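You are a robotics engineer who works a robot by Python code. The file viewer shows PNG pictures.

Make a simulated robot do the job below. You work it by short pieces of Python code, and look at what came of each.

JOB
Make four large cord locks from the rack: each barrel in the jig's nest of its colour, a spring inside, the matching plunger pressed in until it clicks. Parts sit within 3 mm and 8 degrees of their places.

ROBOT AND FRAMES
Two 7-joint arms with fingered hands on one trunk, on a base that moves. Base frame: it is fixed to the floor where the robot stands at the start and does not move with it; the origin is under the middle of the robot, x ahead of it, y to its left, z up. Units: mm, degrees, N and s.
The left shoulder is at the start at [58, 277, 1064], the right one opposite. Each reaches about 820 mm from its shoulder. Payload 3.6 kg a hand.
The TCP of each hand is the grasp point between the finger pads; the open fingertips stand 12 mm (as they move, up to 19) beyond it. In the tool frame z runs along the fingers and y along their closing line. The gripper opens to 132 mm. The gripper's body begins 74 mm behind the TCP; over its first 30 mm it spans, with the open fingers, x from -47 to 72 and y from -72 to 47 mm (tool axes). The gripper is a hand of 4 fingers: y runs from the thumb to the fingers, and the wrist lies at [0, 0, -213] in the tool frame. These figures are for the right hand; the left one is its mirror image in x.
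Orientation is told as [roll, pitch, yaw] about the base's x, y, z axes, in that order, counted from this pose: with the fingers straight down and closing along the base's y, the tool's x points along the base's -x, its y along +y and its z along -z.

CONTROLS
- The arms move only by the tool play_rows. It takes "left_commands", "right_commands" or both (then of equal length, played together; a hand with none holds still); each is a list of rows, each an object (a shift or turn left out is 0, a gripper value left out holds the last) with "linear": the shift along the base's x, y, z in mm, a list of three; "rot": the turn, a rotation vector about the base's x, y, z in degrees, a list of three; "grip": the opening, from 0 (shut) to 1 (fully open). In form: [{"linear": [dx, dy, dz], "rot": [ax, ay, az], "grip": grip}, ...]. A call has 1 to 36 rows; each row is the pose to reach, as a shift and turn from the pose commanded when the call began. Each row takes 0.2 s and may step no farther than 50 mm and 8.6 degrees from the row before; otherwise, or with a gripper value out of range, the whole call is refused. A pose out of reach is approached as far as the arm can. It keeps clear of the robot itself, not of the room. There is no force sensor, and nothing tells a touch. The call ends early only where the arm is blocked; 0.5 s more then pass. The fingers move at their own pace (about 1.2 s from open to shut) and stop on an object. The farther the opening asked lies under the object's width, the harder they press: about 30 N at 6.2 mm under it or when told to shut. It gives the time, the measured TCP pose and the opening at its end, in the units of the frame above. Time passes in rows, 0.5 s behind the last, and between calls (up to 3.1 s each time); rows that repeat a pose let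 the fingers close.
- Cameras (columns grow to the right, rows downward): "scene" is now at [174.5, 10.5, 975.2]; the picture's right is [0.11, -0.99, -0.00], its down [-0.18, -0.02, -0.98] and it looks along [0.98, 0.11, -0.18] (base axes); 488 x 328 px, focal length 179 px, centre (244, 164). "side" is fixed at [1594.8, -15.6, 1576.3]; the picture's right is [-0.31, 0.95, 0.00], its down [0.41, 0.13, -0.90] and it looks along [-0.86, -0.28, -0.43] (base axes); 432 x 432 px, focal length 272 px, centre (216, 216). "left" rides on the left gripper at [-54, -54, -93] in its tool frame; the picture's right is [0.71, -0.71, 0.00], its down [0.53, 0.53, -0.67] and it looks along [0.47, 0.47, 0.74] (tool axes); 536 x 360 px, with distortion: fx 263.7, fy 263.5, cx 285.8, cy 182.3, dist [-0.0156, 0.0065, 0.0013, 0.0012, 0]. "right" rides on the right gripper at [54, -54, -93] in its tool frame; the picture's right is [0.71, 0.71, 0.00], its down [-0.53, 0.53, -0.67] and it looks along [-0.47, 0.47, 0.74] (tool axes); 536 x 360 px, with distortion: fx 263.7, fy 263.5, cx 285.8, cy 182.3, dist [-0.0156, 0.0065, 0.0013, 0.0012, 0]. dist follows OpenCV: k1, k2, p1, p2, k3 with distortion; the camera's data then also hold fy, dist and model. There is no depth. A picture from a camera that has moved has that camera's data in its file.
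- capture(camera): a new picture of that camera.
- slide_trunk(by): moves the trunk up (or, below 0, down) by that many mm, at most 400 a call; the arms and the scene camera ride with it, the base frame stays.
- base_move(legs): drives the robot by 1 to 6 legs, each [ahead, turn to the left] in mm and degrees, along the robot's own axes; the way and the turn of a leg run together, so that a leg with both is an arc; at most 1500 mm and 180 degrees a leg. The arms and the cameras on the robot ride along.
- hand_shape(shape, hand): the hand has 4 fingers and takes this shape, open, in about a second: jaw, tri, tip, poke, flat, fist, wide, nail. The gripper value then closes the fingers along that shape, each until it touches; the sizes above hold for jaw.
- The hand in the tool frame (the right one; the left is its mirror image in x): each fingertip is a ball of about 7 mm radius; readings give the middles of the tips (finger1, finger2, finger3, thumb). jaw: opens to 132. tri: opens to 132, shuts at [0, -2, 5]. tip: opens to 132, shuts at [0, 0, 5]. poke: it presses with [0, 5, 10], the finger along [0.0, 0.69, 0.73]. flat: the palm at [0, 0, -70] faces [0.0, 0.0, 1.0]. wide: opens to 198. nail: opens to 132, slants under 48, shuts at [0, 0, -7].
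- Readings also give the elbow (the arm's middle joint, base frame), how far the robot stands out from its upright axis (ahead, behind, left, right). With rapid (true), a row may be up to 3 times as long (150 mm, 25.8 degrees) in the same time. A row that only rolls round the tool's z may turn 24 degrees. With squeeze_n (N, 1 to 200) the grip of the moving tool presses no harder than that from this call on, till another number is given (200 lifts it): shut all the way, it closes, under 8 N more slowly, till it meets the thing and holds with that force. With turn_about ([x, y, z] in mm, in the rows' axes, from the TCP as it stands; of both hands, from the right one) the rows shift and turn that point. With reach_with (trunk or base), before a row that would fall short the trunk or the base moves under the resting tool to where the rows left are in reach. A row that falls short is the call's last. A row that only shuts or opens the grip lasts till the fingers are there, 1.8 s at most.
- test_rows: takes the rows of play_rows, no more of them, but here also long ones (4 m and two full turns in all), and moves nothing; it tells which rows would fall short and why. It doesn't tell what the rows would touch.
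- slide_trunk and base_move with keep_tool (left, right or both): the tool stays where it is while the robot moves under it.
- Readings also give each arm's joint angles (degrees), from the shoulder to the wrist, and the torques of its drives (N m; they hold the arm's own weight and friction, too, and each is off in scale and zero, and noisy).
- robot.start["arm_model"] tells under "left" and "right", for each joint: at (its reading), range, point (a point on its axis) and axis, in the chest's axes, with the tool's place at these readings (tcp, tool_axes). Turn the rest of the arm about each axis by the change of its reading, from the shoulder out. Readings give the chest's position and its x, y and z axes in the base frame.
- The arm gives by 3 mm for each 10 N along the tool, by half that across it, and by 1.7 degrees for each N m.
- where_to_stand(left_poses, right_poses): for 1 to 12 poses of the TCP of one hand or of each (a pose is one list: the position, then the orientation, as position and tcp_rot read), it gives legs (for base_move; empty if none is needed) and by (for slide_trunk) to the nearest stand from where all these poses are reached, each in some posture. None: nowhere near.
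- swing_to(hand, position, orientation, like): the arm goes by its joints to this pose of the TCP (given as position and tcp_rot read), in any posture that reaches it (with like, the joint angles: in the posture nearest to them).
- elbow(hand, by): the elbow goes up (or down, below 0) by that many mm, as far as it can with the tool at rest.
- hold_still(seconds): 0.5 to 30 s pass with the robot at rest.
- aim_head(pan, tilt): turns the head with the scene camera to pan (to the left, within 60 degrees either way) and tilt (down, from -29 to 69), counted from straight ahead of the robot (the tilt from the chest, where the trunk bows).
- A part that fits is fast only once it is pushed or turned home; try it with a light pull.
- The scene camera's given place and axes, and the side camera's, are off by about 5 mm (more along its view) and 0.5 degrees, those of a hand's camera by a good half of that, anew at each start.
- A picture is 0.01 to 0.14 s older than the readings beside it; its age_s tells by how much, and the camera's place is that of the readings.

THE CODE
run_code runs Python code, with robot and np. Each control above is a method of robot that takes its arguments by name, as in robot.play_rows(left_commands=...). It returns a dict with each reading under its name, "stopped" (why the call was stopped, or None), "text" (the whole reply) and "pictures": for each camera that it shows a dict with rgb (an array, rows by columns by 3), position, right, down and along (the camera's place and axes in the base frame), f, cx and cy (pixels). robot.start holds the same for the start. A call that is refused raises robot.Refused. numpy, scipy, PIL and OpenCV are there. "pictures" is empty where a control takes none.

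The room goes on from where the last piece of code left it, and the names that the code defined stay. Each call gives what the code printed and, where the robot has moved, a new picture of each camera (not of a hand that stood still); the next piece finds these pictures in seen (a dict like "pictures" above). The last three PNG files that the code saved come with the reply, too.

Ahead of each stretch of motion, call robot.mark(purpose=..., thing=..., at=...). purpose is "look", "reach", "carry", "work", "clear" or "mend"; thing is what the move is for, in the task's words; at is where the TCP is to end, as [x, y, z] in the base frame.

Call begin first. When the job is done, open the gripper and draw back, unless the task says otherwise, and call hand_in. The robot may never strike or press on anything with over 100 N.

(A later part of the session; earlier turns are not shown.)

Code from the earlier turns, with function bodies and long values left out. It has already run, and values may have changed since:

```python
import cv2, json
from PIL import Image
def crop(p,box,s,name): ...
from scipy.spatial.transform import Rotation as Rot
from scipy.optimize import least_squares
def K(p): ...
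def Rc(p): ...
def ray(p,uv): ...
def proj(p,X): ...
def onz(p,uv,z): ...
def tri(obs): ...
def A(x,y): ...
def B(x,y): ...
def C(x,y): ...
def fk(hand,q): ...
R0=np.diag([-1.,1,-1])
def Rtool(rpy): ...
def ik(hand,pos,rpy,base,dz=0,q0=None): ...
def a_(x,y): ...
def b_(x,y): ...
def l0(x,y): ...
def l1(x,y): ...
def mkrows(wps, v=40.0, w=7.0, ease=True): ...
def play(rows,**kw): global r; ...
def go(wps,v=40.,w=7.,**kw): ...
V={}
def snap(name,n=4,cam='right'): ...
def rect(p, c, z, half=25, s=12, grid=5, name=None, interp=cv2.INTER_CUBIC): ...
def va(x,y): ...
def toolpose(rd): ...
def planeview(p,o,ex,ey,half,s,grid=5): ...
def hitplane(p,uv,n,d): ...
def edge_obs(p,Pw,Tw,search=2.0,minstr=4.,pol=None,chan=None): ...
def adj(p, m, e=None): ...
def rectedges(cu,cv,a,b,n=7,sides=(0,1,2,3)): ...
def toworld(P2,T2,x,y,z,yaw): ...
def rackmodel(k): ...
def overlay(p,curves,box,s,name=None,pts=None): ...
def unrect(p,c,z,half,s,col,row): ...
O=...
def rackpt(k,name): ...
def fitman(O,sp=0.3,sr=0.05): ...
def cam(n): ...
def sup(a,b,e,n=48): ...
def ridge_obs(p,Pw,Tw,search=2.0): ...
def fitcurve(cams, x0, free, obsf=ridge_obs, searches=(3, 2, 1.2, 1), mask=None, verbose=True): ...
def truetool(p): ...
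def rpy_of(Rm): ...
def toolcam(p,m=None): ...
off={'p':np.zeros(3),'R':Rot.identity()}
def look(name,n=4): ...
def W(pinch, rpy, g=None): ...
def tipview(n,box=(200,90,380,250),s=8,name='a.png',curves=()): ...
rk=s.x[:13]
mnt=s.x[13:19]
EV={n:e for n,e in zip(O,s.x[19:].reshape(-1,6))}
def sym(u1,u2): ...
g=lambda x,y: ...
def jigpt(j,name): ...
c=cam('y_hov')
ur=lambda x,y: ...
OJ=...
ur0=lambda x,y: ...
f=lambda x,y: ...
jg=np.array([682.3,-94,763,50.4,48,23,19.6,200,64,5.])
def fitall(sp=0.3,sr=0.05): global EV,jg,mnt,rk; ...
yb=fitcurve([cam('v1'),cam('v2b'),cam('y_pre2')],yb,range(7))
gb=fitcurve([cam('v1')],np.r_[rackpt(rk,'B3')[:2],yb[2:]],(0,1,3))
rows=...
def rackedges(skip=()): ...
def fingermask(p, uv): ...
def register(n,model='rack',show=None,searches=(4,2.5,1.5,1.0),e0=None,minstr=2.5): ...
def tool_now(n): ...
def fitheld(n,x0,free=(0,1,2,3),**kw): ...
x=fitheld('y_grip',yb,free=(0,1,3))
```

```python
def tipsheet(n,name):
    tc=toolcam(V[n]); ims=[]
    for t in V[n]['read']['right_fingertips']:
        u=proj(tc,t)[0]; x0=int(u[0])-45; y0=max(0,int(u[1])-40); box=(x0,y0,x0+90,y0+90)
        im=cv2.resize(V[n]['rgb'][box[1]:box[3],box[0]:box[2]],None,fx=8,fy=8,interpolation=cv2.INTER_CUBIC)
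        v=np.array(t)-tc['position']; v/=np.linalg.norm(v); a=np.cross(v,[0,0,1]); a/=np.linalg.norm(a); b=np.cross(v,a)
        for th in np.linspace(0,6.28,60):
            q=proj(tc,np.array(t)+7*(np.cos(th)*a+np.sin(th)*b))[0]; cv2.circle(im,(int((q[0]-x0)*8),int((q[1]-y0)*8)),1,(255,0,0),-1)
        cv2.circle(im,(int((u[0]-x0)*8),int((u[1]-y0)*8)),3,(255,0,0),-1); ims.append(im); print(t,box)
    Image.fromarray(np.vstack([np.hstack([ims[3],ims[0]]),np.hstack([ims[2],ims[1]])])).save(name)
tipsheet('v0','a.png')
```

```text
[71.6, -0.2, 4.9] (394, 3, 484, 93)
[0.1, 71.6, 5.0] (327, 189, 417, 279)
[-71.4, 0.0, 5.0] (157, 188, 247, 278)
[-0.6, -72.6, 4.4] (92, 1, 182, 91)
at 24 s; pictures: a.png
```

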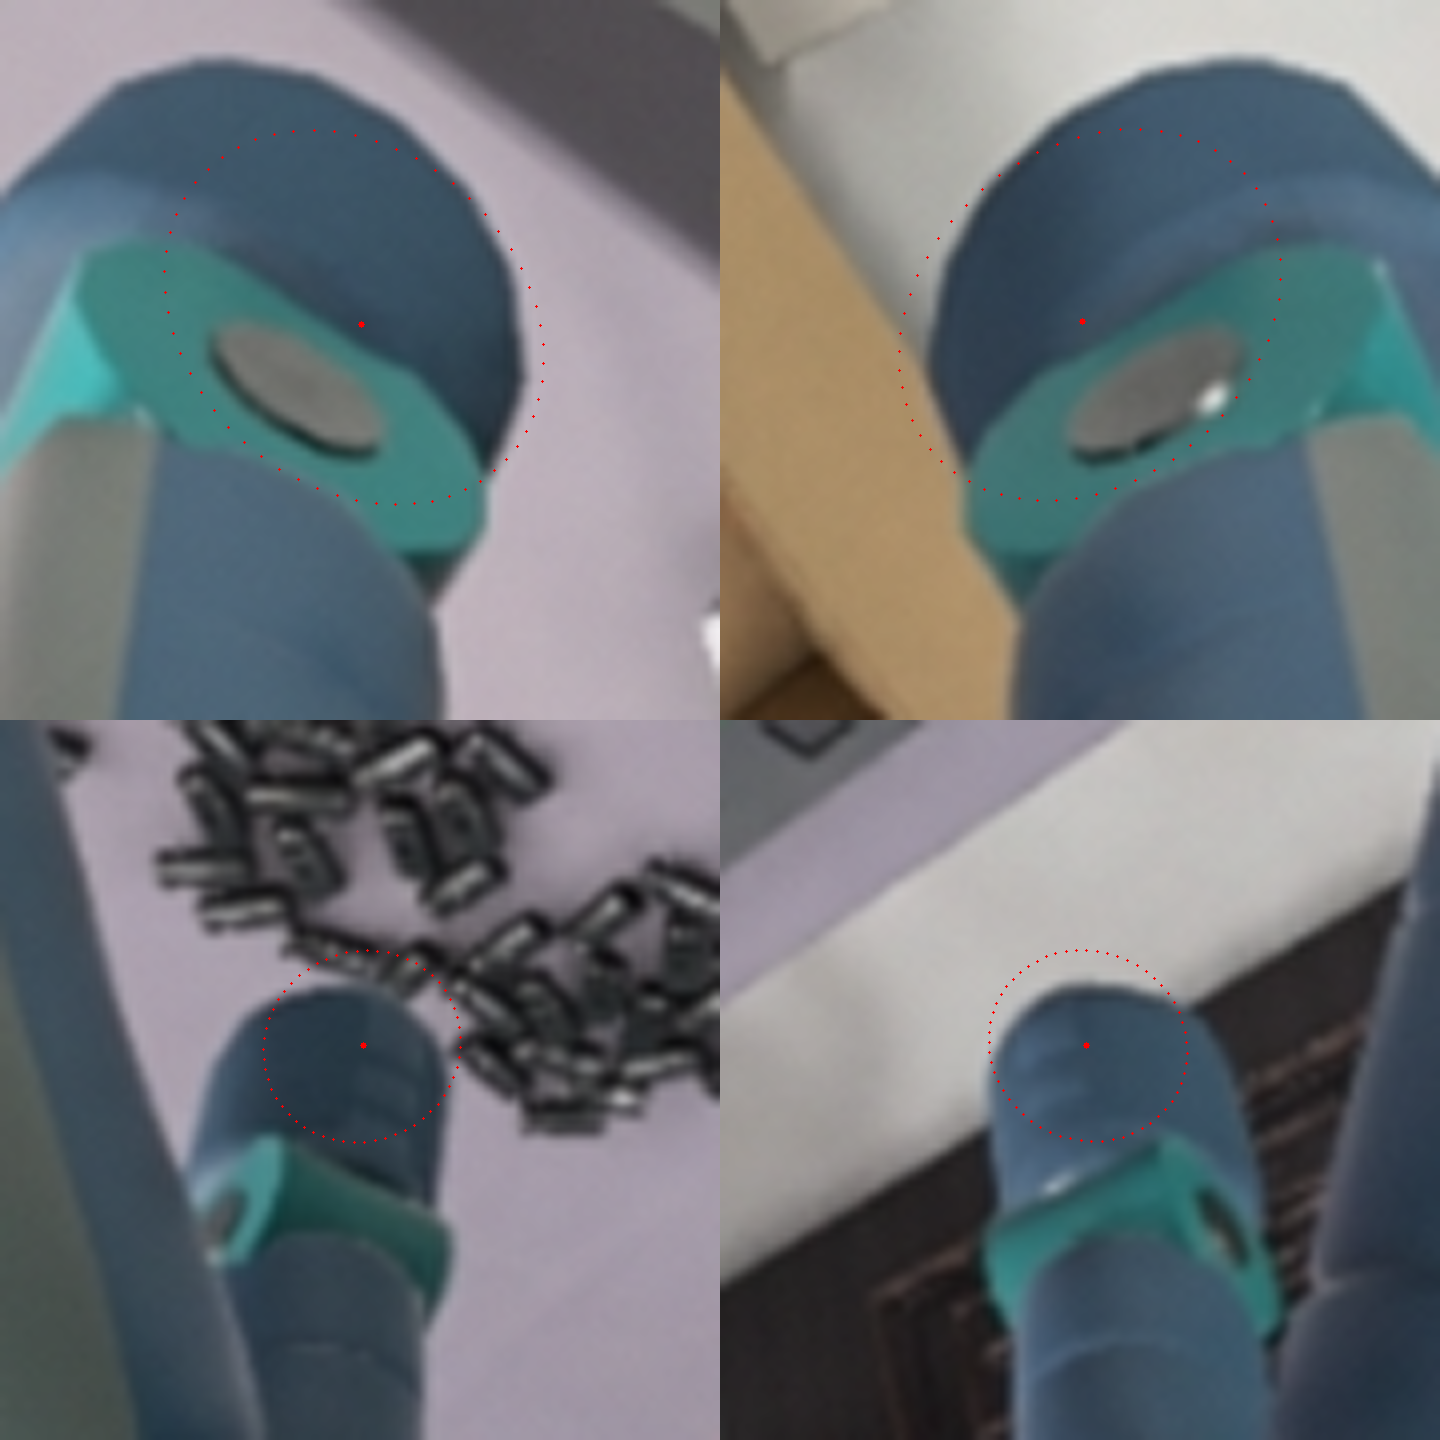

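```python
dv0=np.array([[129.1,49.75],[448.6,52.4],[185.5,250.25],[389.75,251.75]])
g=lambda x,y:np.array([200+x/8,90+y/8])
pairs=[(g(350,360),g(1190,985)),(g(472,463),g(1122,928)),(g(358,368),g(1183,978)),(g(617,572),g(1027,855))]
def fdisc(x,rot):
    m=np.r_[x[0],0.2,0,rot]; tc=toolcam(V['v0'],m); w=x[1]; a,b=x[2:4]
    res=[(proj(tc,[[w,-a,b],[a,-w,b],[-a,-w,b],[w,a,b]])-dv0).ravel()]
    for i,(u1,u2) in enumerate(pairs):
        a,b=x[4+2*i:6+2*i]; res.append((proj(tc,[[w,-a,b],[w,a,b]])-[u1,u2]).ravel())
    return np.concatenate(res)
x0=[-2.4,8,72,-15,30,-15,23,-15,30,-15,15,-15]
s=least_squares(fdisc,x0,args=(mnt[3:],)); print(np.round(s.x,2).tolist(),np.round(s.fun,1).tolist())
s=least_squares(lambda x:np.r_[fdisc(x[:-3],x[-3:])/0.4,(x[-3:]-mnt[3:])/0.3],np.r_[x0,mnt[3:]]); print(np.round(s.x,2).tolist(),np.round(s.fun*.4,1).tolist())
```

```text
[-2.35, 7.58, 68.64, -15.45, 29.71, -13.8, 22.74, -14.2, 29.16, -13.72, 14.21, -14.37] [4.1, -0.4, 1.0, -1.3, -2.0, 1.5, 2.1, 1.0, 0.6, -1.3, -2.1, 1.8, 0.4, -1.6, -2.9, 2.1, 0.9, -1.4, -1.9, 1.9, -0.5, -1.3, -3.3, 1.7]
[-2.02, 7.95, 66.69, -19.79, 29.1, -18.23, 22.31, -18.6, 28.57, -18.15, 13.96, -18.76, 1.55, -0.13, -0.11] [1.4, 2.0, 1.0, -1.3, -2.0, 0.1, 2.6, -1.8, 0.2, -0.5, -0.9, 0.8, 0.3, -1.0, -1.7, 1.3, 0.5, -0.7, -0.8, 0.9, -0.2, -0.9, -2.2, 1.3, 2.2, 0.0, -0.5]
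at 24 s; pictures: none, as the robot has not moved
```

```python
robot.mark(purpose="reach",thing="green barrel",at=[617.9,135.4,775])
d=[-0.75,-0.8,-0.5]
play([{'linear':d},{'linear':d,'grip':0.0}],squeeze_n=3)
p=look('g_grip'); register('g_grip')
x=fitheld('g_grip',gb,free=(0,1,3))
tipview('g_grip',curves=[(toworld(*sup(*x[4:7]),*x[:4])[0],(255,0,0))])
```

```text
6 t 25.7 cmd [617.1 135.3 774.2] [ 0.  0. 97.] got [617.9, 136.9, 775.0] [0.3, 0.1, 97.1] w 10.9 tips [[88.1, -0.2, -1.7], [1.1, 14.4, 6.1], [-89.3, 0.1, -3.2], [-0.6, -11.9, 5.4]] q [70.0, 72.7, -73.4, 105.7, 87.5, -77.2, -85.5] tq [15.88, 6.52, 5.31, -0.24, 0.02, -0.21, -0.03]
g_grip true tcp [618.05, 136.5, 774.6] [0.28, 0.08, 97.04] off [-1.0, -1.2, -0.4] [0.11, -0.27, -0.04]
reg g_grip [0.39, -0.77, 0.69, -0.08, -0.1, -0.07] n 78 med 0.19 sd [0.15, 0.14, 0.11]
[616.96, 134.72, 777.56, 96.39, 18.07, 14.6, 2.42] n 38 med 0.25
  in tool [0.82, 1.6, -2.26] tcp [618.44, 135.73, 775.29]
at 26 s; pictures: scene, right, side, a.png
```

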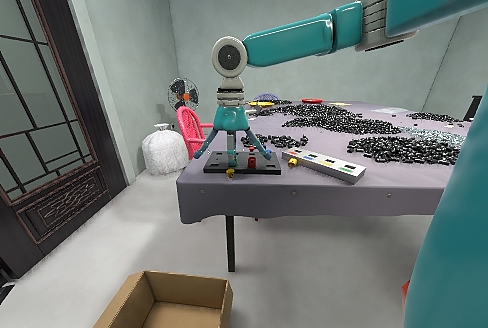

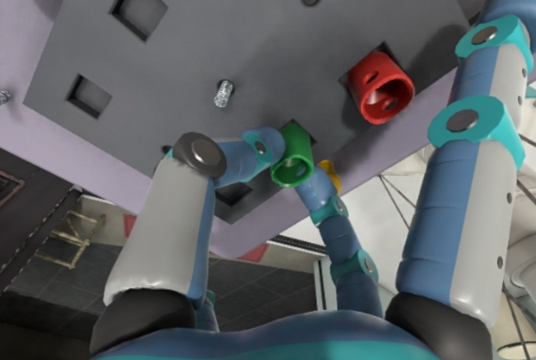

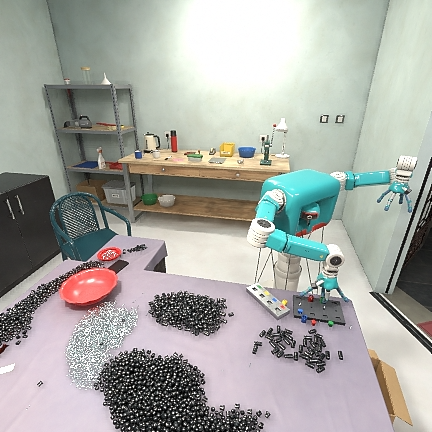

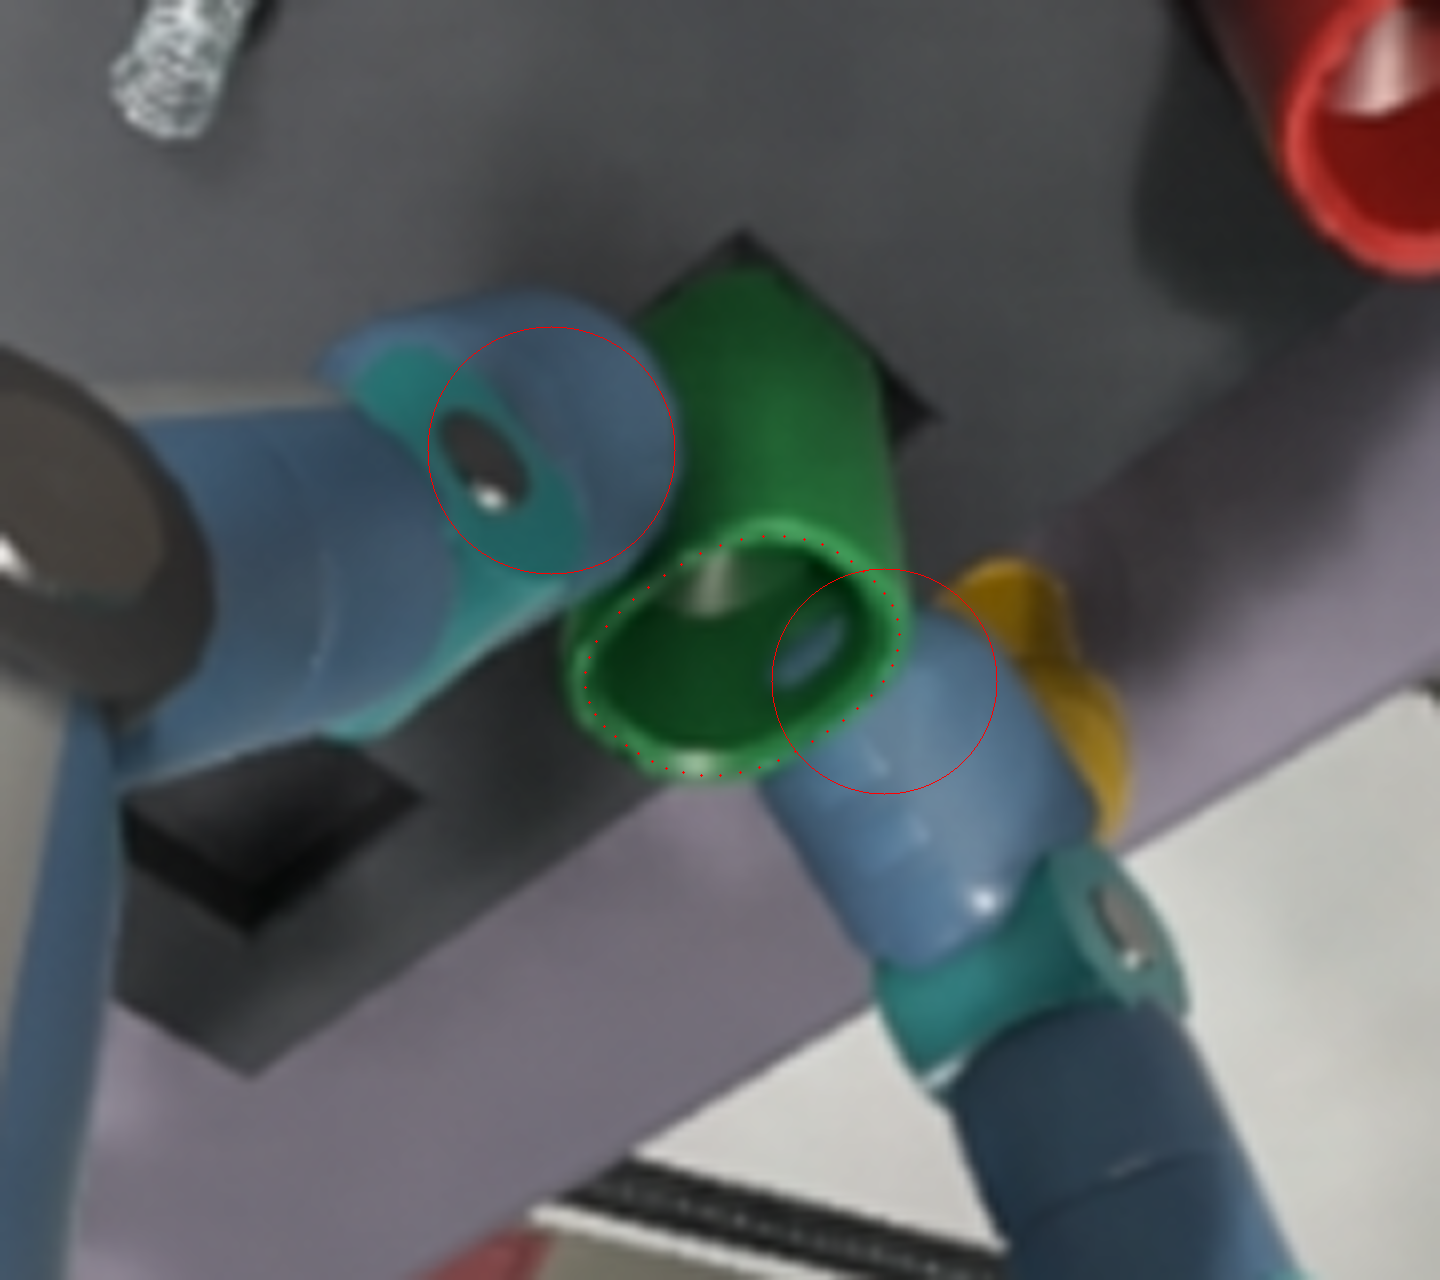

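```python
p=look('g_grip2'); x=fitheld('g_grip2',gb,free=(0,1,2,3))
def rim_tool(n,x0=None,free=(0,1,2,3),**kw):
    # rim fit in the (upright) tool frame, turned so that z is up
    tc=toolcam(V[n]); q=dict(tc)
    for k in ('position','right','down','along'): q[k]=R0@tc[k]
    x0=[-0.8,1.5,2.2,0,18.07,14.6,2.42] if x0 is None else x0
    return fitcurve([q],x0,free,**kw),q
rim_tool('g_grip'); rim_tool('g_grip2')
robot.mark(purpose="carry",thing="green barrel",at=[617.9,135.4,779])
play([{'linear':[0,0,2]},{'linear':[0,0,4]}])
look('g_l1'); rim_tool('g_l1')
r=robot.hold_still(seconds=1.5); print(r['right_gripper_width'],r['right_fingertips'])
look('g_l2'); rim_tool('g_l2')
Image.fromarray(np.hstack([cv2.resize(V[n]['rgb'][105:215,245:335],None,fx=5,fy=5,interpolation=cv2.INTER_CUBIC) for n in ('g_grip2','g_l1','g_l2')])).save('a.png')
```

```text
g_grip2 true tcp [618.05, 136.5, 774.6] [0.28, 0.08, 97.04] off [-1.0, -1.2, -0.4] [0.11, -0.27, -0.04]
[618.38, 134.21, 780.27, 101.4, 18.07, 14.6, 2.42] n 37 med 0.29
  in tool [2.31, -0.02, -5.67] tcp [618.05, 136.5, 774.6]
[-2.23, 0.1, 5.48, 3.2, 18.07, 14.6, 2.42] n 37 med 0.27
[-2.73, -0.42, 6.4, 0.15, 18.07, 14.6, 2.42] n 36 med 0.18
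7 t 26.4 cmd [617.1 135.3 778.2] [ 0.  0. 97.] got [617.5, 136.5, 777.8] [0.2, 0.1, 97.1] w 10.0 tips [[87.0, 0.0, -2.4], [1.1, 14.4, 6.1], [-87.8, 0.0, -3.0], [0.6, -11.4, 5.0]] q [70.2, 72.9, -73.3, 106.0, 87.8, -77.5, -85.4] tq [16.39, 6.75, 5.57, -0.13, -0.05, -0.13, 0.01]
g_l1 true tcp [617.33, 135.26, 776.69] [0.31, 0.11, 97.02] off [-0.28, 0.04, 1.51] [0.15, -0.3, -0.02]
[1.05, 4.86, -2.37, -4.86, 18.07, 14.6, 2.42] n 39 med 0.23
12.0 [[87.0, 0.0, -2.4], [0.8, 12.8, 5.2], [-87.8, 0.0, -3.0], [-0.1, -12.3, 4.8]]
g_l2 true tcp [617.3, 135.37, 776.62] [0.33, 0.1, 97.02] off [-0.25, -0.07, 1.58] [0.14, -0.31, -0.01]
[-1.81, -0.16, 4.53, 7.49, 18.07, 14.6, 2.42] n 35 med 0.2
at 28 s; pictures: scene, side, a.png
```

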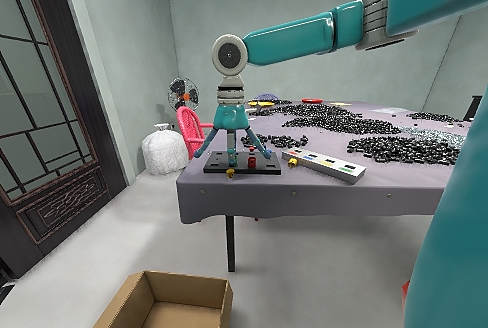

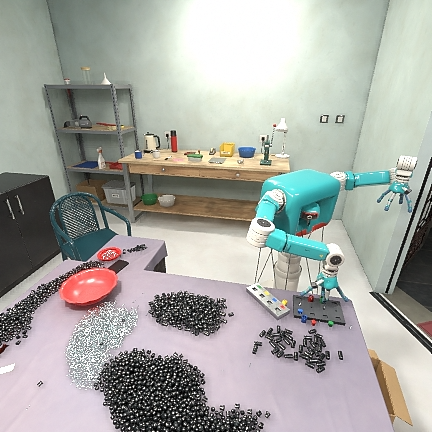

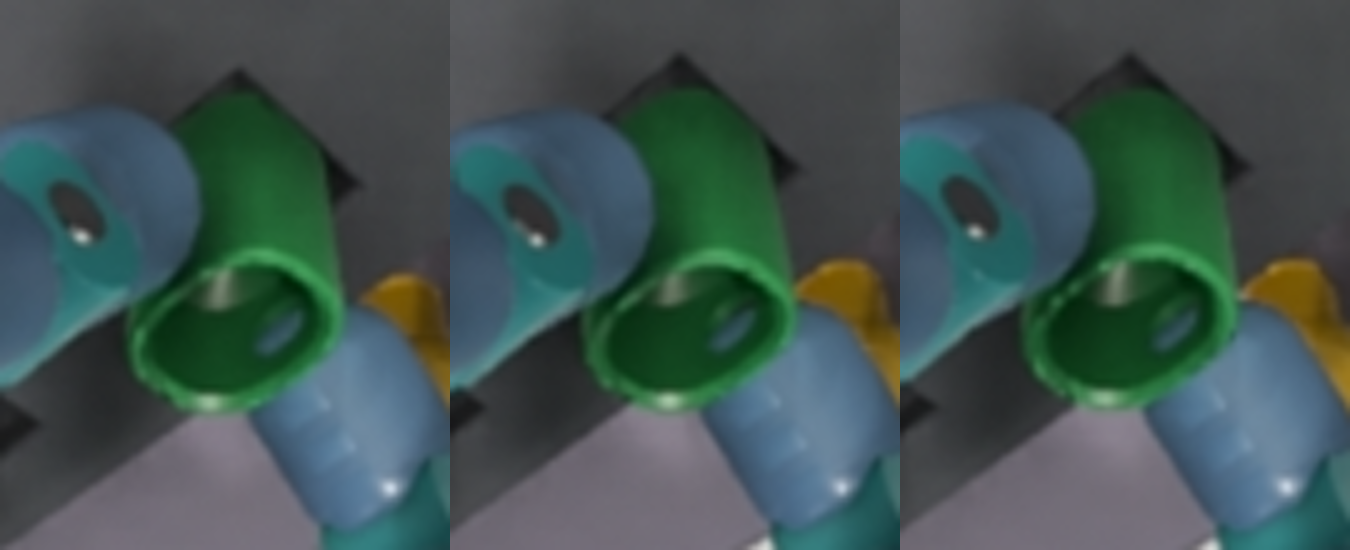

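```python
robot.mark(purpose="carry",thing="green barrel",at=[617.9,135.4,788])
play([{'linear':[0,0,4]},{'linear':[0,0,9]}])
look('g_l3'); register('g_l3')
Image.fromarray(np.hstack([cv2.resize(V[n]['rgb'][100:210,245:335],None,fx=8,fy=8,interpolation=cv2.INTER_CUBIC) for n in ('g_l2','g_l3')])).save('a.png')
```

```text
8 t 28.6 cmd [617.1 135.3 787.2] [ 0.  0. 97.] got [616.1, 136.2, 788.5] [0.2, 0.0, 97.1] w 12.0 tips [[87.0, 0.0, -2.4], [0.8, 12.8, 5.2], [-87.8, 0.0, -3.0], [-0.1, -12.3, 4.8]] q [70.9, 73.4, -72.7, 106.6, 88.6, -78.4, -85.3] tq [16.21, 6.3, 5.4, -0.3, -0.03, -0.2, -0.01]
g_l3 true tcp [616.86, 136.79, 785.99] [0.27, 0.18, 97.08] off [0.19, -1.49, 1.21] [0.21, -0.25, -0.08]
reg g_l3 [0.4, -1.52, 1.26, -0.05, -0.02, -0.12] n 79 med 0.14 sd [0.17, 0.14, 0.1]
at 29 s; pictures: scene, right, side, a.png
```

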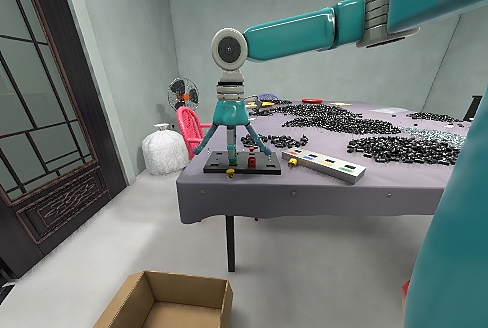

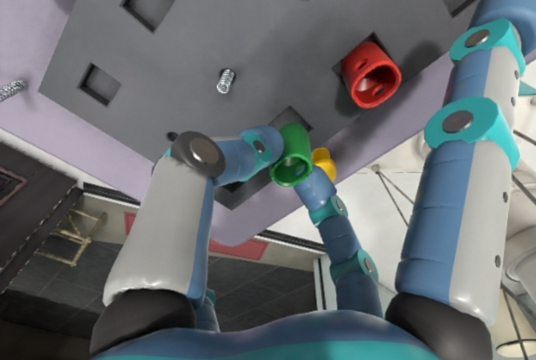

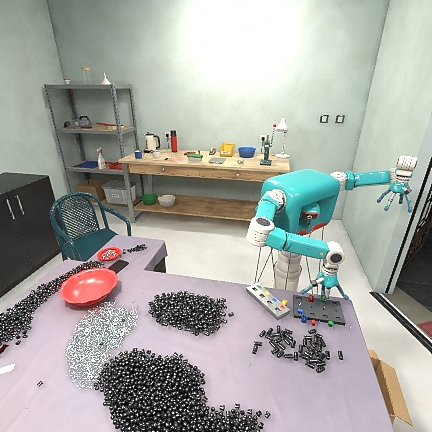

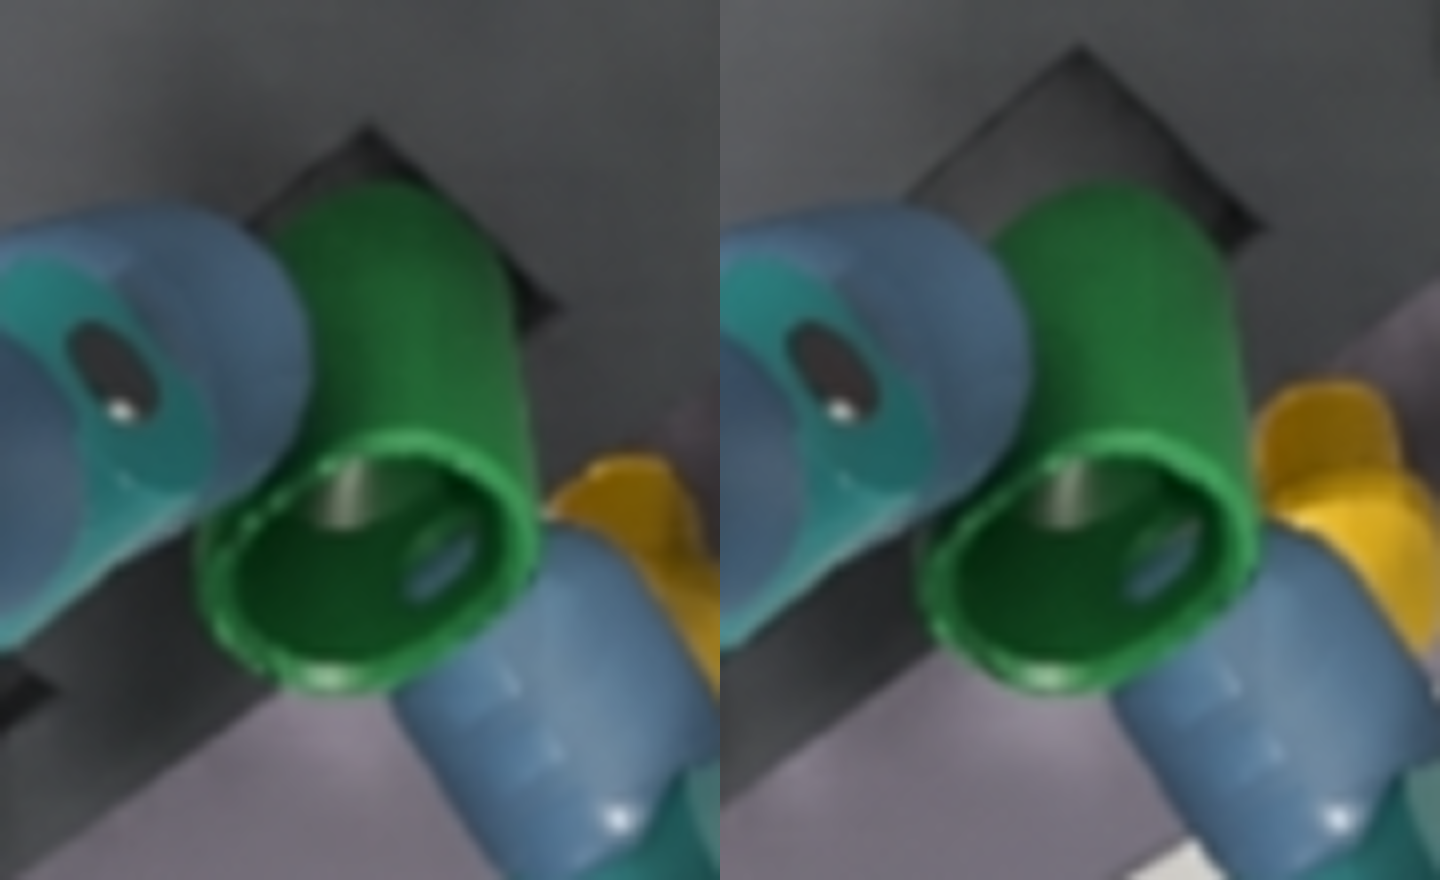

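```python
def uptool(n):
    tc=toolcam(V[n]); q=dict(tc)
    for k in ('position','right','down','along'): q[k]=R0@tc[k]
    return q
def partR(x): return Rot.from_euler('xy',x[4:6],degrees=True).as_matrix()@Rot.from_euler('z',x[3],degrees=True).as_matrix()
def ringpts(x,a,b,e,dz,th):
    f=lambda t:(lambda rr:np.c_[a/2*rr*np.cos(t),b/2*rr*np.sin(t)])((np.abs(np.cos(t))**e+np.abs(np.sin(t))**e)**(-1/e))
    P_=f(th); T_=f(th+1e-3)-P_; T_/=np.linalg.norm(T_,axis=1)[:,None]; Rm=partR(x)
    return np.c_[P_,np.zeros(len(th))+dz]@Rm.T+x[:3],np.c_[T_,np.zeros(len(th))]@Rm.T
TH=np.linspace(0,2*np.pi,72,endpoint=False)+1e-3
def facing(c,x,a,b,e,dz,th):
    Pw,Tw=ringpts(x,a,b,e,dz,th); N=np.cross(Tw,partR(x)[:,2]); v=c['position']-Pw
    return (N*v).sum(1)/np.linalg.norm(v,axis=1)
def tangents(c,x,a,b,e):
    th=np.linspace(0,2*np.pi,720,endpoint=False)+1e-3; f=facing(c,x,a,b,e,0,th); return th[np.where(np.sign(f)!=np.sign(np.roll(f,1)))[0]]
BAR=dict(a=19.8,b=16.3,e=2.45,L=28.,ia=16.4,ib=12.9)
def barrel_parts(c,x,D,hide_foot=False,side_to=None):
    # returns a function of (pose, dims) giving outline points, their tangents and a kind for each
    fa=facing(c,x,D['a'],D['b'],D['e'],0,TH); tg=tangents(c,x,D['a'],D['b'],D['e'])
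    zz=np.linspace(-1.5,-(side_to or D['L']-2),12)
    def g(x,D):
        Ps=[];Ts=[];K_=[]
        P_,T_=ringpts(x,D['a'],D['b'],D['e'],-0.2,TH[fa<-0.1]); Ps.append(P_);Ts.append(T_);K_+=['o']*len(P_)
        if not hide_foot:
            P_,T_=ringpts(x,D['a'],D['b'],D['e'],-D['L'],TH[fa>0.15]); Ps.append(P_);Ts.append(T_);K_+=['f']*len(P_)
        for t in tg:
            P_,_=ringpts(x,D['a'],D['b'],D['e'],zz,np.full(len(zz),t)); Ps.append(P_);Ts.append(np.tile(partR(x)[:,2],(len(zz),1)));K_+=['s']*len(P_)
        P_,T_=ringpts(x,D['ia'],D['ib'],D['e'],-0.1,TH[::2]); Ps.append(P_);Ts.append(T_);K_+=['i']*len(P_)
        return np.vstack(Ps),np.vstack(Ts),np.array(K_)
    return g
def colchan(p,col):
    im=p['rgb'].astype(float); r_,g_,b_=im[...,0],im[...,1],im[...,2]
    return {'G':g_-(r_+b_)/2,'R':r_-(g_+b_)/2,'Y':(r_+g_)/2-b_,'B':b_-(r_+g_)/2}[col]
def thumbmask(n,uv):
    tc=toolcam(V[n]); t=np.array(V[n]['read']['right_fingertips'][3]); u=proj(tc,t)[0]
    return (np.linalg.norm(uv-u,axis=1)>19)&~((uv[:,0]<u[0]+6)&(np.abs(uv[:,1]-u[1]-3)<19))
def fitpart(views,x0,D,col,sig,dfree=(),parts=barrel_parts,searches=(3,2,1.2),show=None,extra=None,zoom=9,**kw):
    # views: list of (camera, mask function or None); sig: prior sigmas of the pose
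    x=np.array(x0,float); D=dict(D); D0=dict(D); x0=x.copy(); sig=np.array(sig,float)
    for se in searches:
        gs=[];obs=[]
        for c,mk in views:
            g=parts(c,x,D,**kw); Pw,Tw,K_=g(x,D); q,nn,ok,st=edge_obs(c,Pw,Tw,search=se,minstr=3)
            out=K_!='i'
            q2,_,ok2,_=edge_obs(c,Pw,Tw,search=se,minstr=3,chan=colchan(c,col))
            ok[out]&=ok2[out]&(np.linalg.norm(q-q2,axis=1)[out]<1.0)
            if mk is not None: ok&=mk(proj(c,Pw))
            gs.append(g);obs.append((q,nn,ok))
        def f(y):
            DD=dict(D); DD.update({k:v for k,v in zip(dfree,y[6:])}); res=[]
            for (c,mk),g,(q,nn,ok) in zip(views,gs,obs):
                d=((proj(c,g(y[:6],DD)[0])-q)*nn).sum(1)[ok]/0.5; res.append(np.sign(d)*np.sqrt(np.log1p(d*d)))
            return np.concatenate(res+[(y[:6]-x0)/sig,[(v-D0[k])/1.5 for k,v in zip(dfree,y[6:])]]+([extra(y[:6])] if extra else []))
        s=least_squares(f,np.r_[x,[D[k] for k in dfree]]+1e-4); x=s.x[:6]; D.update({k:v for k,v in zip(dfree,s.x[6:])})
    print('pose',np.round(x,2).tolist(),{k:round(float(D[k]),2) for k in dfree},'n',[int(o[2].sum()) for o in obs],'cost',round(s.cost,1),'sd',np.round(np.sqrt(np.diag(np.linalg.inv(s.jac.T@s.jac)))[:6],2).tolist())
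    if show:
        ims=[]
        for (c,mk),g,(q,nn,ok) in zip(views,gs,obs):
            Pw=g(x,D)[0]; uv=proj(c,Pw); m=((uv.min(0)+uv.max(0))/2).astype(int); x0_=int(np.clip(m[0]-40,0,456)); y0_=int(np.clip(m[1]-45,0,270))
            ims.append(overlay(c,[(Pw,(255,0,0) if col!='R' else (255,255,0))],(x0_,y0_,x0_+80,y0_+90),zoom,pts=q[ok]))
        Image.fromarray(np.hstack(ims)).save(show)
    return x,D
x,D=fitpart([(cam('v1'),None),(cam('v2b'),None),(cam('y_pre2'),None)],np.r_[yb[:4],0,0],BAR,'Y',[2,2,2,5,.3,.3],dfree=('a','b','e','ia','ib'),hide_foot=True,side_to=16,show='b.png',zoom=6)
BAR.update(D)
hg,D=fitpart([(uptool('g_l3'),lambda uv:thumbmask('g_l3',uv))],[-0.8,0.5,2.2,0,0,0],BAR,'G',[2,2,0.4,5,4,4],dfree=('L',),show='a.png',zoom=12)
print('foot',hg[:3]+partR(hg)@[0,0,-D['L']])
```

```text
pose [628.16, 39.58, 778.33, 92.13, 0.08, -0.03] {'a': 19.38, 'b': 14.93, 'e': 2.81, 'ia': 15.95, 'ib': 14.05} n [84, 88, 79] cost 67.3 sd [0.05, 0.05, 0.11, 0.96, 0.25, 0.26]
pose [-0.87, 1.43, 2.24, -1.05, -1.4, -1.41] {'L': 27.23} n [94] cost 18.2 sd [0.2, 0.21, 0.33, 1.41, 0.6, 0.42]
foot [ -0.2   0.8 -25. ]
at 29 s; pictures: b.png, a.png
```

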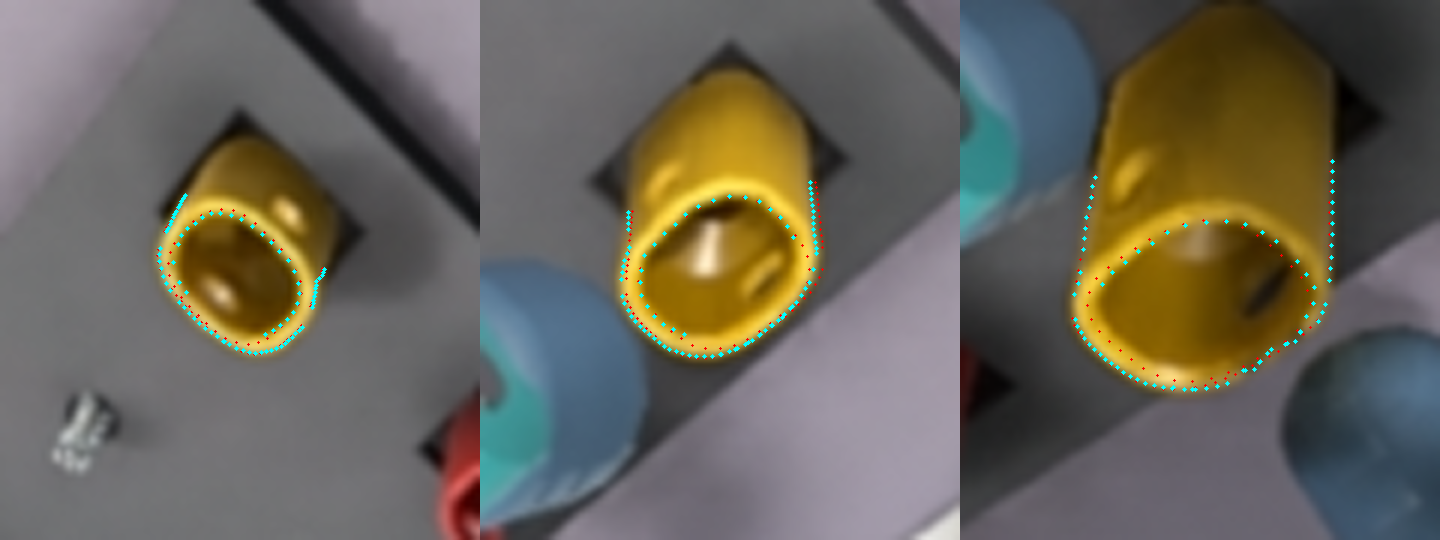

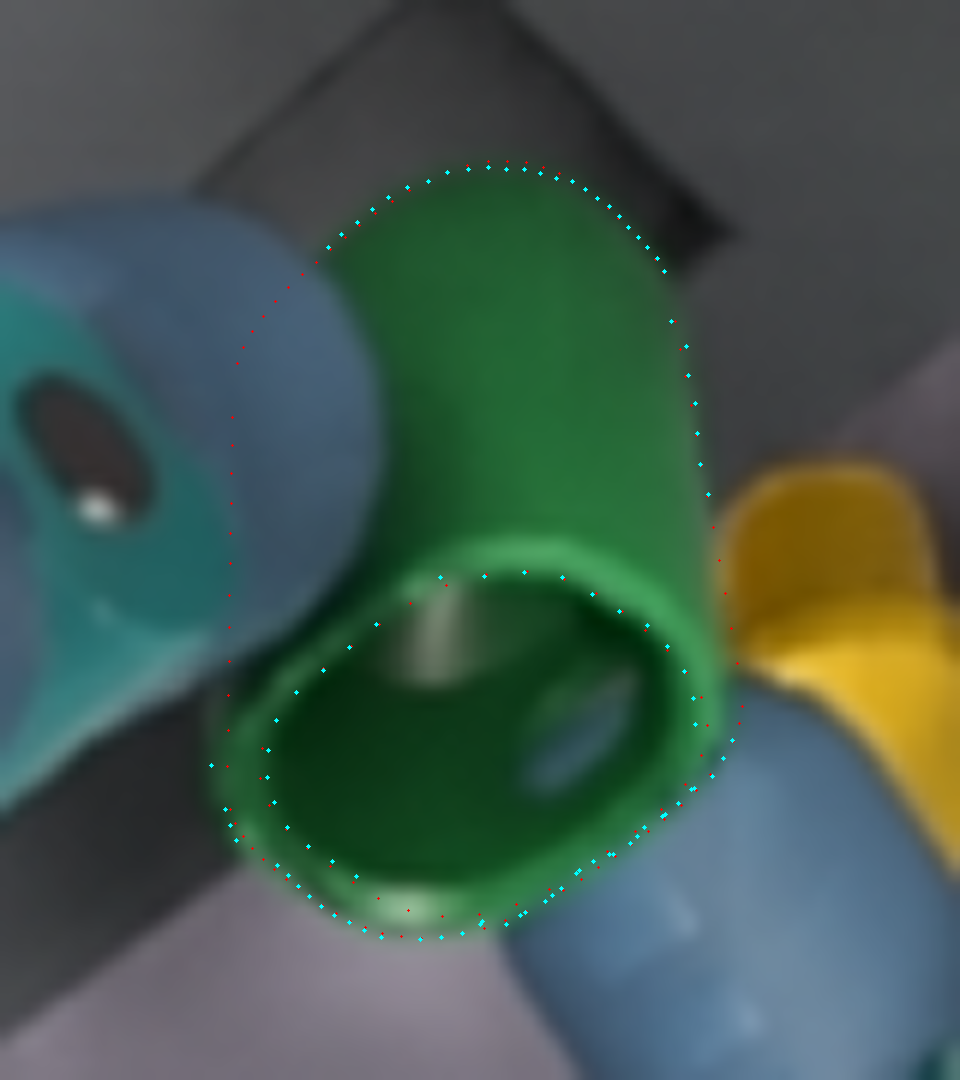

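```python
def rackedges_k(k):
    x,y,z,yaw,L,Wd,pitch,row,pa,pb,ba,bb,hd=k
    E=[]
    for i in range(4):
        u=(i-1.5)*pitch
        E.append(rectedges(u,-row,pa,pb,9)); E.append(rectedges(u,row,ba,bb,9))
    return toworld(np.vstack([e[0] for e in E]),np.vstack([e[1] for e in E]),x,y,z,yaw)
def polar(c,Pw,Tw,inw):
    uv=proj(c,Pw); t=proj(c,Pw+.2*Tw)-uv; nn=np.c_[t[:,1],-t[:,0]]
    return np.sign(((proj(c,Pw+.2*inw)-uv)*nn).sum(1))
register('v1'); 
EN=['v1','v2b','y_pre2','y_grip','g_pre2','g_grip','g_l3']
BIAS=0.
def fitall2():
    global rk,jg,mnt,BIAS
    names=EN+['v0','y_hov']; Pw,Tw=rackedges_k(rk); ob={}
    for n in EN:
        c=cam(n); uv=proj(c,Pw); vis=(((Pw-c['position'])@c['along'])>40)&(uv[:,0]>4)&(uv[:,0]<532)&(uv[:,1]>4)&(uv[:,1]<356)&fingermask(c,uv)
        po=polar(c,Pw[vis],Tw[vis],np.cross([0,0,1],Tw[vis])); q,nn,ok,st=edge_obs(c,Pw[vis],Tw[vis],search=1.2,minstr=2.5,pol=-po)
        idx=np.where(vis)[0][ok]; ob[n]=(idx,q[ok],nn[ok]*po[ok,None])
    def f(x):
        m=x[23:29]; e=x[30:].reshape(-1,6); res=[]; Pw,_=rackedges_k(x[:13])
        for i,n in enumerate(names):
            c=adj(V[n],m,e[i])
            if n in ob:
                idx,q,nn=ob[n]; res.append((((proj(c,Pw[idx])-q)*nn).sum(1)-x[29])/0.4)
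            if n in O: ks=list(O[n]); res.append(((proj(c,[rackpt(x[:13],k) for k in ks])-np.array([O[n][k] for k in ks]))/0.6).ravel())
            if n in OJ: ks=list(OJ[n]); res.append(((proj(c,[jigpt(x[13:23],k) for k in ks])-np.array([OJ[n][k] for k in ks]))/0.4).ravel())
        return np.concatenate(res+[[x[12]-7.2,(x[6]-48)/.03,(x[7]-40)/.03,(x[17]-48)/.03],m[:3]/2.5,m[3:]/0.3,(e[:,:3]/0.8).ravel(),(e[:,3:]/0.07).ravel()])
    s=least_squares(f,np.r_[rk,jg,mnt,BIAS,np.concatenate([EV[n] for n in names])],loss='soft_l1',f_scale=1.5)
    rk,jg,mnt,BIAS=s.x[:13],s.x[13:23],s.x[23:29],s.x[29]; EV.update({n:e for n,e in zip(names,s.x[30:].reshape(-1,6))})
    print('rack',np.round(rk,2).tolist(),'\njig',np.round(jg,2).tolist(),'\nmnt',np.round(mnt,2).tolist(),'bias',BIAS,s.cost,len(s.fun)); print({n:np.round(EV[n],2).tolist() for n in names})
    print(np.round(np.sqrt(np.diag(np.linalg.inv(s.jac.T@s.jac)))[13:30],2).tolist())
fitall2(); fitall2()
yb=fitcurve([cam('v1'),cam('v2b'),cam('y_pre2')],yb,range(7))
for n in EN: print(n,np.round(tool_now(n)[0],2).tolist(),V[n]['read']['right_position'])
```

```text
reg v1 [0.31, -0.13, -0.41, -0.04, -0.03, 0.04] n 138 med 0.12 sd [0.38, 0.34, 0.35]
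rack [659.79, 115.75, 753.16, 95.95, 191.9, 119.35, 48.06, 39.95, 17.08, 13.83, 21.87, 18.73, 7.2] 
jig [681.28, -93.98, 761.24, 50.47, 48.0, 23.28, 19.72, 200.22, 65.72, 7.09] 
mnt [-1.81, 0.6, 0.67, -0.11, -0.16, 0.18] bias -0.14542733105732508 169.26991344562026 979
{'v1': [0.44, -0.19, -1.12, -0.04, -0.0, -0.01], 'v2b': [-0.33, 1.06, -0.35, -0.01, 0.01, 0.01], 'y_pre2': [0.05, 0.15, -0.01, -0.02, -0.01, 0.05], 'y_grip': [-0.08, 0.61, 0.4, -0.02, -0.0, 0.1], 'g_pre2': [-0.2, -0.98, 0.98, 0.05, 0.04, -0.06], 'g_grip': [0.23, -0.02, -0.26, -0.0, -0.02, -0.01], 'g_l3': [0.15, -0.73, 0.47, -0.01, 0.02, -0.11], 'v0': [-0.28, 0.19, 0.26, 0.0, 0.01, 0.04], 'y_hov': [0.04, -0.1, -0.43, 0.01, -0.02, -0.01]}
[0.73, 0.84, 2.46, 0.21, 0.03, 0.16, 0.18, 0.78, 0.72, 0.38, 0.74, 0.61, 2.4, 0.06, 0.13, 0.14, 0.04]
rack [659.78, 115.74, 753.03, 95.98, 191.91, 119.25, 48.06, 39.95, 17.08, 13.81, 21.98, 18.78, 7.2] 
jig [681.42, -93.96, 761.12, 50.52, 48.0, 23.27, 19.71, 200.27, 65.73, 7.1] 
mnt [-1.77, 0.61, 0.91, -0.11, -0.15, 0.25] bias -0.15494883424835912 204.81947706868954 1005
{'v1': [0.41, -0.21, -1.02, -0.02, 0.01, -0.02], 'v2b': [-0.35, 1.04, -0.35, -0.02, 0.01, 0.0], 'y_pre2': [0.05, 0.22, -0.06, -0.04, -0.03, 0.06], 'y_grip': [-0.06, 0.71, 0.22, -0.01, -0.03, 0.12], 'g_pre2': [-0.2, -1.12, 1.01, 0.09, 0.05, -0.05], 'g_grip': [0.23, -0.08, -0.24, 0.01, -0.01, -0.01], 'g_l3': [0.09, -0.78, 0.54, -0.02, 0.02, -0.12], 'v0': [-0.32, 0.21, 0.28, 0.01, 0.01, 0.04], 'y_hov': [0.15, -0.06, -0.36, 0.01, -0.01, -0.01]}
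[0.74, 0.84, 2.51, 0.21, 0.03, 0.16, 0.18, 0.78, 0.72, 0.38, 0.74, 0.61, 2.45, 0.05, 0.13, 0.14, 0.04]
[627.57, 39.84, 775.71, 95.6, 18.1, 14.51, 2.47] n 139 med 0.15
v1 [599.76, 69.3, 890.0] [600.0, 69.7, 891.5]
v2b [626.96, 39.06, 824.67] [626.8, 39.6, 825.8]
y_pre2 [627.57, 40.43, 776.41] [626.9, 40.9, 777.3]
y_grip [628.49, 40.11, 774.74] [627.7, 39.6, 776.2]
g_pre2 [618.51, 136.74, 774.6] [619.3, 135.5, 776.8]
g_grip [618.28, 136.41, 774.35] [617.9, 136.9, 775.0]
g_l3 [616.94, 136.01, 786.53] [616.1, 136.2, 788.5]
at 29 s; pictures: none, as the robot has not moved
```

```python
def barrel_parts(c,x,D,hide_foot=False,side_to=None):
    fa=facing(c,x,D['a'],D['b'],D['e'],0,TH); tg=tangents(c,x,D['a'],D['b'],D['e'])
    zz=np.linspace(-1.5,-(side_to or D['L']-2),12)
    def g(x,D):
        Ps=[];Ts=[];K_=[];I_=[]; ax=partR(x)[:,2]
        P_,T_=ringpts(x,D['a'],D['b'],D['e'],-0.2,TH[fa<-0.1]); Ps.append(P_);Ts.append(T_);K_+=['o']*len(P_); I_.append(np.cross(ax,T_))
        if not hide_foot:
            P_,T_=ringpts(x,D['a'],D['b'],D['e'],-D['L'],TH[fa>0.15]); Ps.append(P_);Ts.append(T_);K_+=['f']*len(P_); I_.append(np.cross(ax,T_))
        for t in tg:
            P_,T_=ringpts(x,D['a'],D['b'],D['e'],zz,np.full(len(zz),t)); Ps.append(P_);Ts.append(np.tile(ax,(len(zz),1)));K_+=['s']*len(P_); I_.append(np.cross(ax,T_))
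        P_,T_=ringpts(x,D['ia'],D['ib'],D['e'],-0.1,TH[::2]); Ps.append(P_);Ts.append(T_);K_+=['i']*len(P_); I_.append(np.cross(ax,T_))
        return np.vstack(Ps),np.vstack(Ts),np.array(K_),np.vstack(I_)
    return g
def fitpart(views,x0,D,col,sig,dfree=(),parts=barrel_parts,searches=(3,2,1.2),show=None,extra=None,zoom=9,**kw):
    x=np.array(x0,float); D=dict(D); D0=dict(D); x0=x.copy(); sig=np.array(sig,float)
    for se in searches:
        gs=[];obs=[]
        for c,mk in views:
            g=parts(c,x,D,**kw); Pw,Tw,K_,I_=g(x,D); po=polar(c,Pw,Tw,I_)
            lum=c['rgb'].astype(float).max(2)
            q,nn,ok,st=edge_obs(c,Pw,Tw,search=se,minstr=3,pol=np.where(K_=='t',po,-po),chan=lum)
            out=(K_!='i')&(K_!='t')
            q2,_,ok2,_=edge_obs(c,Pw,Tw,search=se,minstr=3,chan=colchan(c,col),pol=po)
            q[out]=q2[out]; ok[out]=ok2[out]
            if mk is not None: ok&=mk(proj(c,Pw))
            gs.append(g);obs.append((q,nn,ok))
        def f(y):
            DD=dict(D); DD.update({k:v for k,v in zip(dfree,y[6:])}); res=[]
            for (c,mk),g,(q,nn,ok) in zip(views,gs,obs):
                d=((proj(c,g(y[:6],DD)[0])-q)*nn).sum(1)[ok]/0.5; res.append(np.sign(d)*np.sqrt(np.log1p(d*d)))
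            return np.concatenate(res+[(y[:6]-x0)/sig,[(v-D0[k])/1.5 for k,v in zip(dfree,y[6:])]]+([extra(y[:6])] if extra else []))
        s=least_squares(f,np.r_[x,[D[k] for k in dfree]]+1e-4); x=s.x[:6]; D.update({k:v for k,v in zip(dfree,s.x[6:])})
    print('pose',np.round(x,2).tolist(),{k:round(float(D[k]),2) for k in dfree},'n',[int(o[2].sum()) for o in obs],'cost',round(s.cost,1),'sd',np.round(np.sqrt(np.diag(np.linalg.inv(s.jac.T@s.jac)))[:6],2).tolist())
    if show:
        ims=[]
        for (c,mk),g,(q,nn,ok) in zip(views,gs,obs):
            Pw=g(x,D)[0]; uv=proj(c,Pw); m=((uv.min(0)+uv.max(0))/2).astype(int); x0_=int(np.clip(m[0]-40,0,456)); y0_=int(np.clip(m[1]-45,0,270))
            ims.append(overlay(c,[(Pw,(255,0,0) if col!='R' else (255,255,0))],(x0_,y0_,x0_+80,y0_+90),zoom,pts=q[ok]))
        Image.fromarray(np.hstack(ims)).save(show)
    return x,D
BAR=dict(a=19.8,b=16.3,e=2.45,L=28.,ia=16.4,ib=12.9)
x,D=fitpart([(cam('v1'),None),(cam('v2b'),None),(cam('y_pre2'),None)],np.r_[yb[:4],0,0],BAR,'Y',[2,2,2,5,.3,.3],dfree=('a','b','e','ia','ib'),hide_foot=True,side_to=16,show='b.png',zoom=6)
BAR.update(D)
x,_=fitpart([(cam('v1'),None),(cam('g_pre2'),None)],np.r_[617.6,135.4,x[2],97,0,0],BAR,'G',[2,2,2,5,.3,.3],hide_foot=True,side_to=16)
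t,Rm=tool_now('g_grip'); print('rim in tool at grip',R0@Rm.T@(x[:3]-t))
hg,D=fitpart([(uptool('g_l3'),lambda uv:thumbmask('g_l3',uv))],[-0.8,0.5,1.4,0,0,0],BAR,'G',[2,2,0.4,5,4,4],dfree=('L',),show='a.png',zoom=12)
print('foot',hg[:3]+partR(hg)@[0,0,-D['L']])
```

```text
pose [627.59, 39.95, 775.27, 97.67, 0.08, 0.29] {'a': 19.86, 'b': 16.41, 'e': 2.37, 'ia': 15.95, 'ib': 12.53} n [93, 94, 93] cost 31.9 sd [0.04, 0.04, 0.08, 1.04, 0.23, 0.25]
pose [617.65, 135.4, 775.59, 95.84, 0.25, 0.1] {} n [92, 94] cost 23.1 sd [0.06, 0.06, 0.09, 1.1, 0.25, 0.26]
rim in tool at grip [-0.9  0.8  1.2]
pose [-1.56, 0.99, 1.03, 1.27, 0.55, -1.21] {'L': 26.12} n [106] cost 12.5 sd [0.19, 0.2, 0.32, 1.59, 0.59, 0.47]
foot [ -1.    1.2 -25.1]
at 29 s; pictures: b.png, a.png
```

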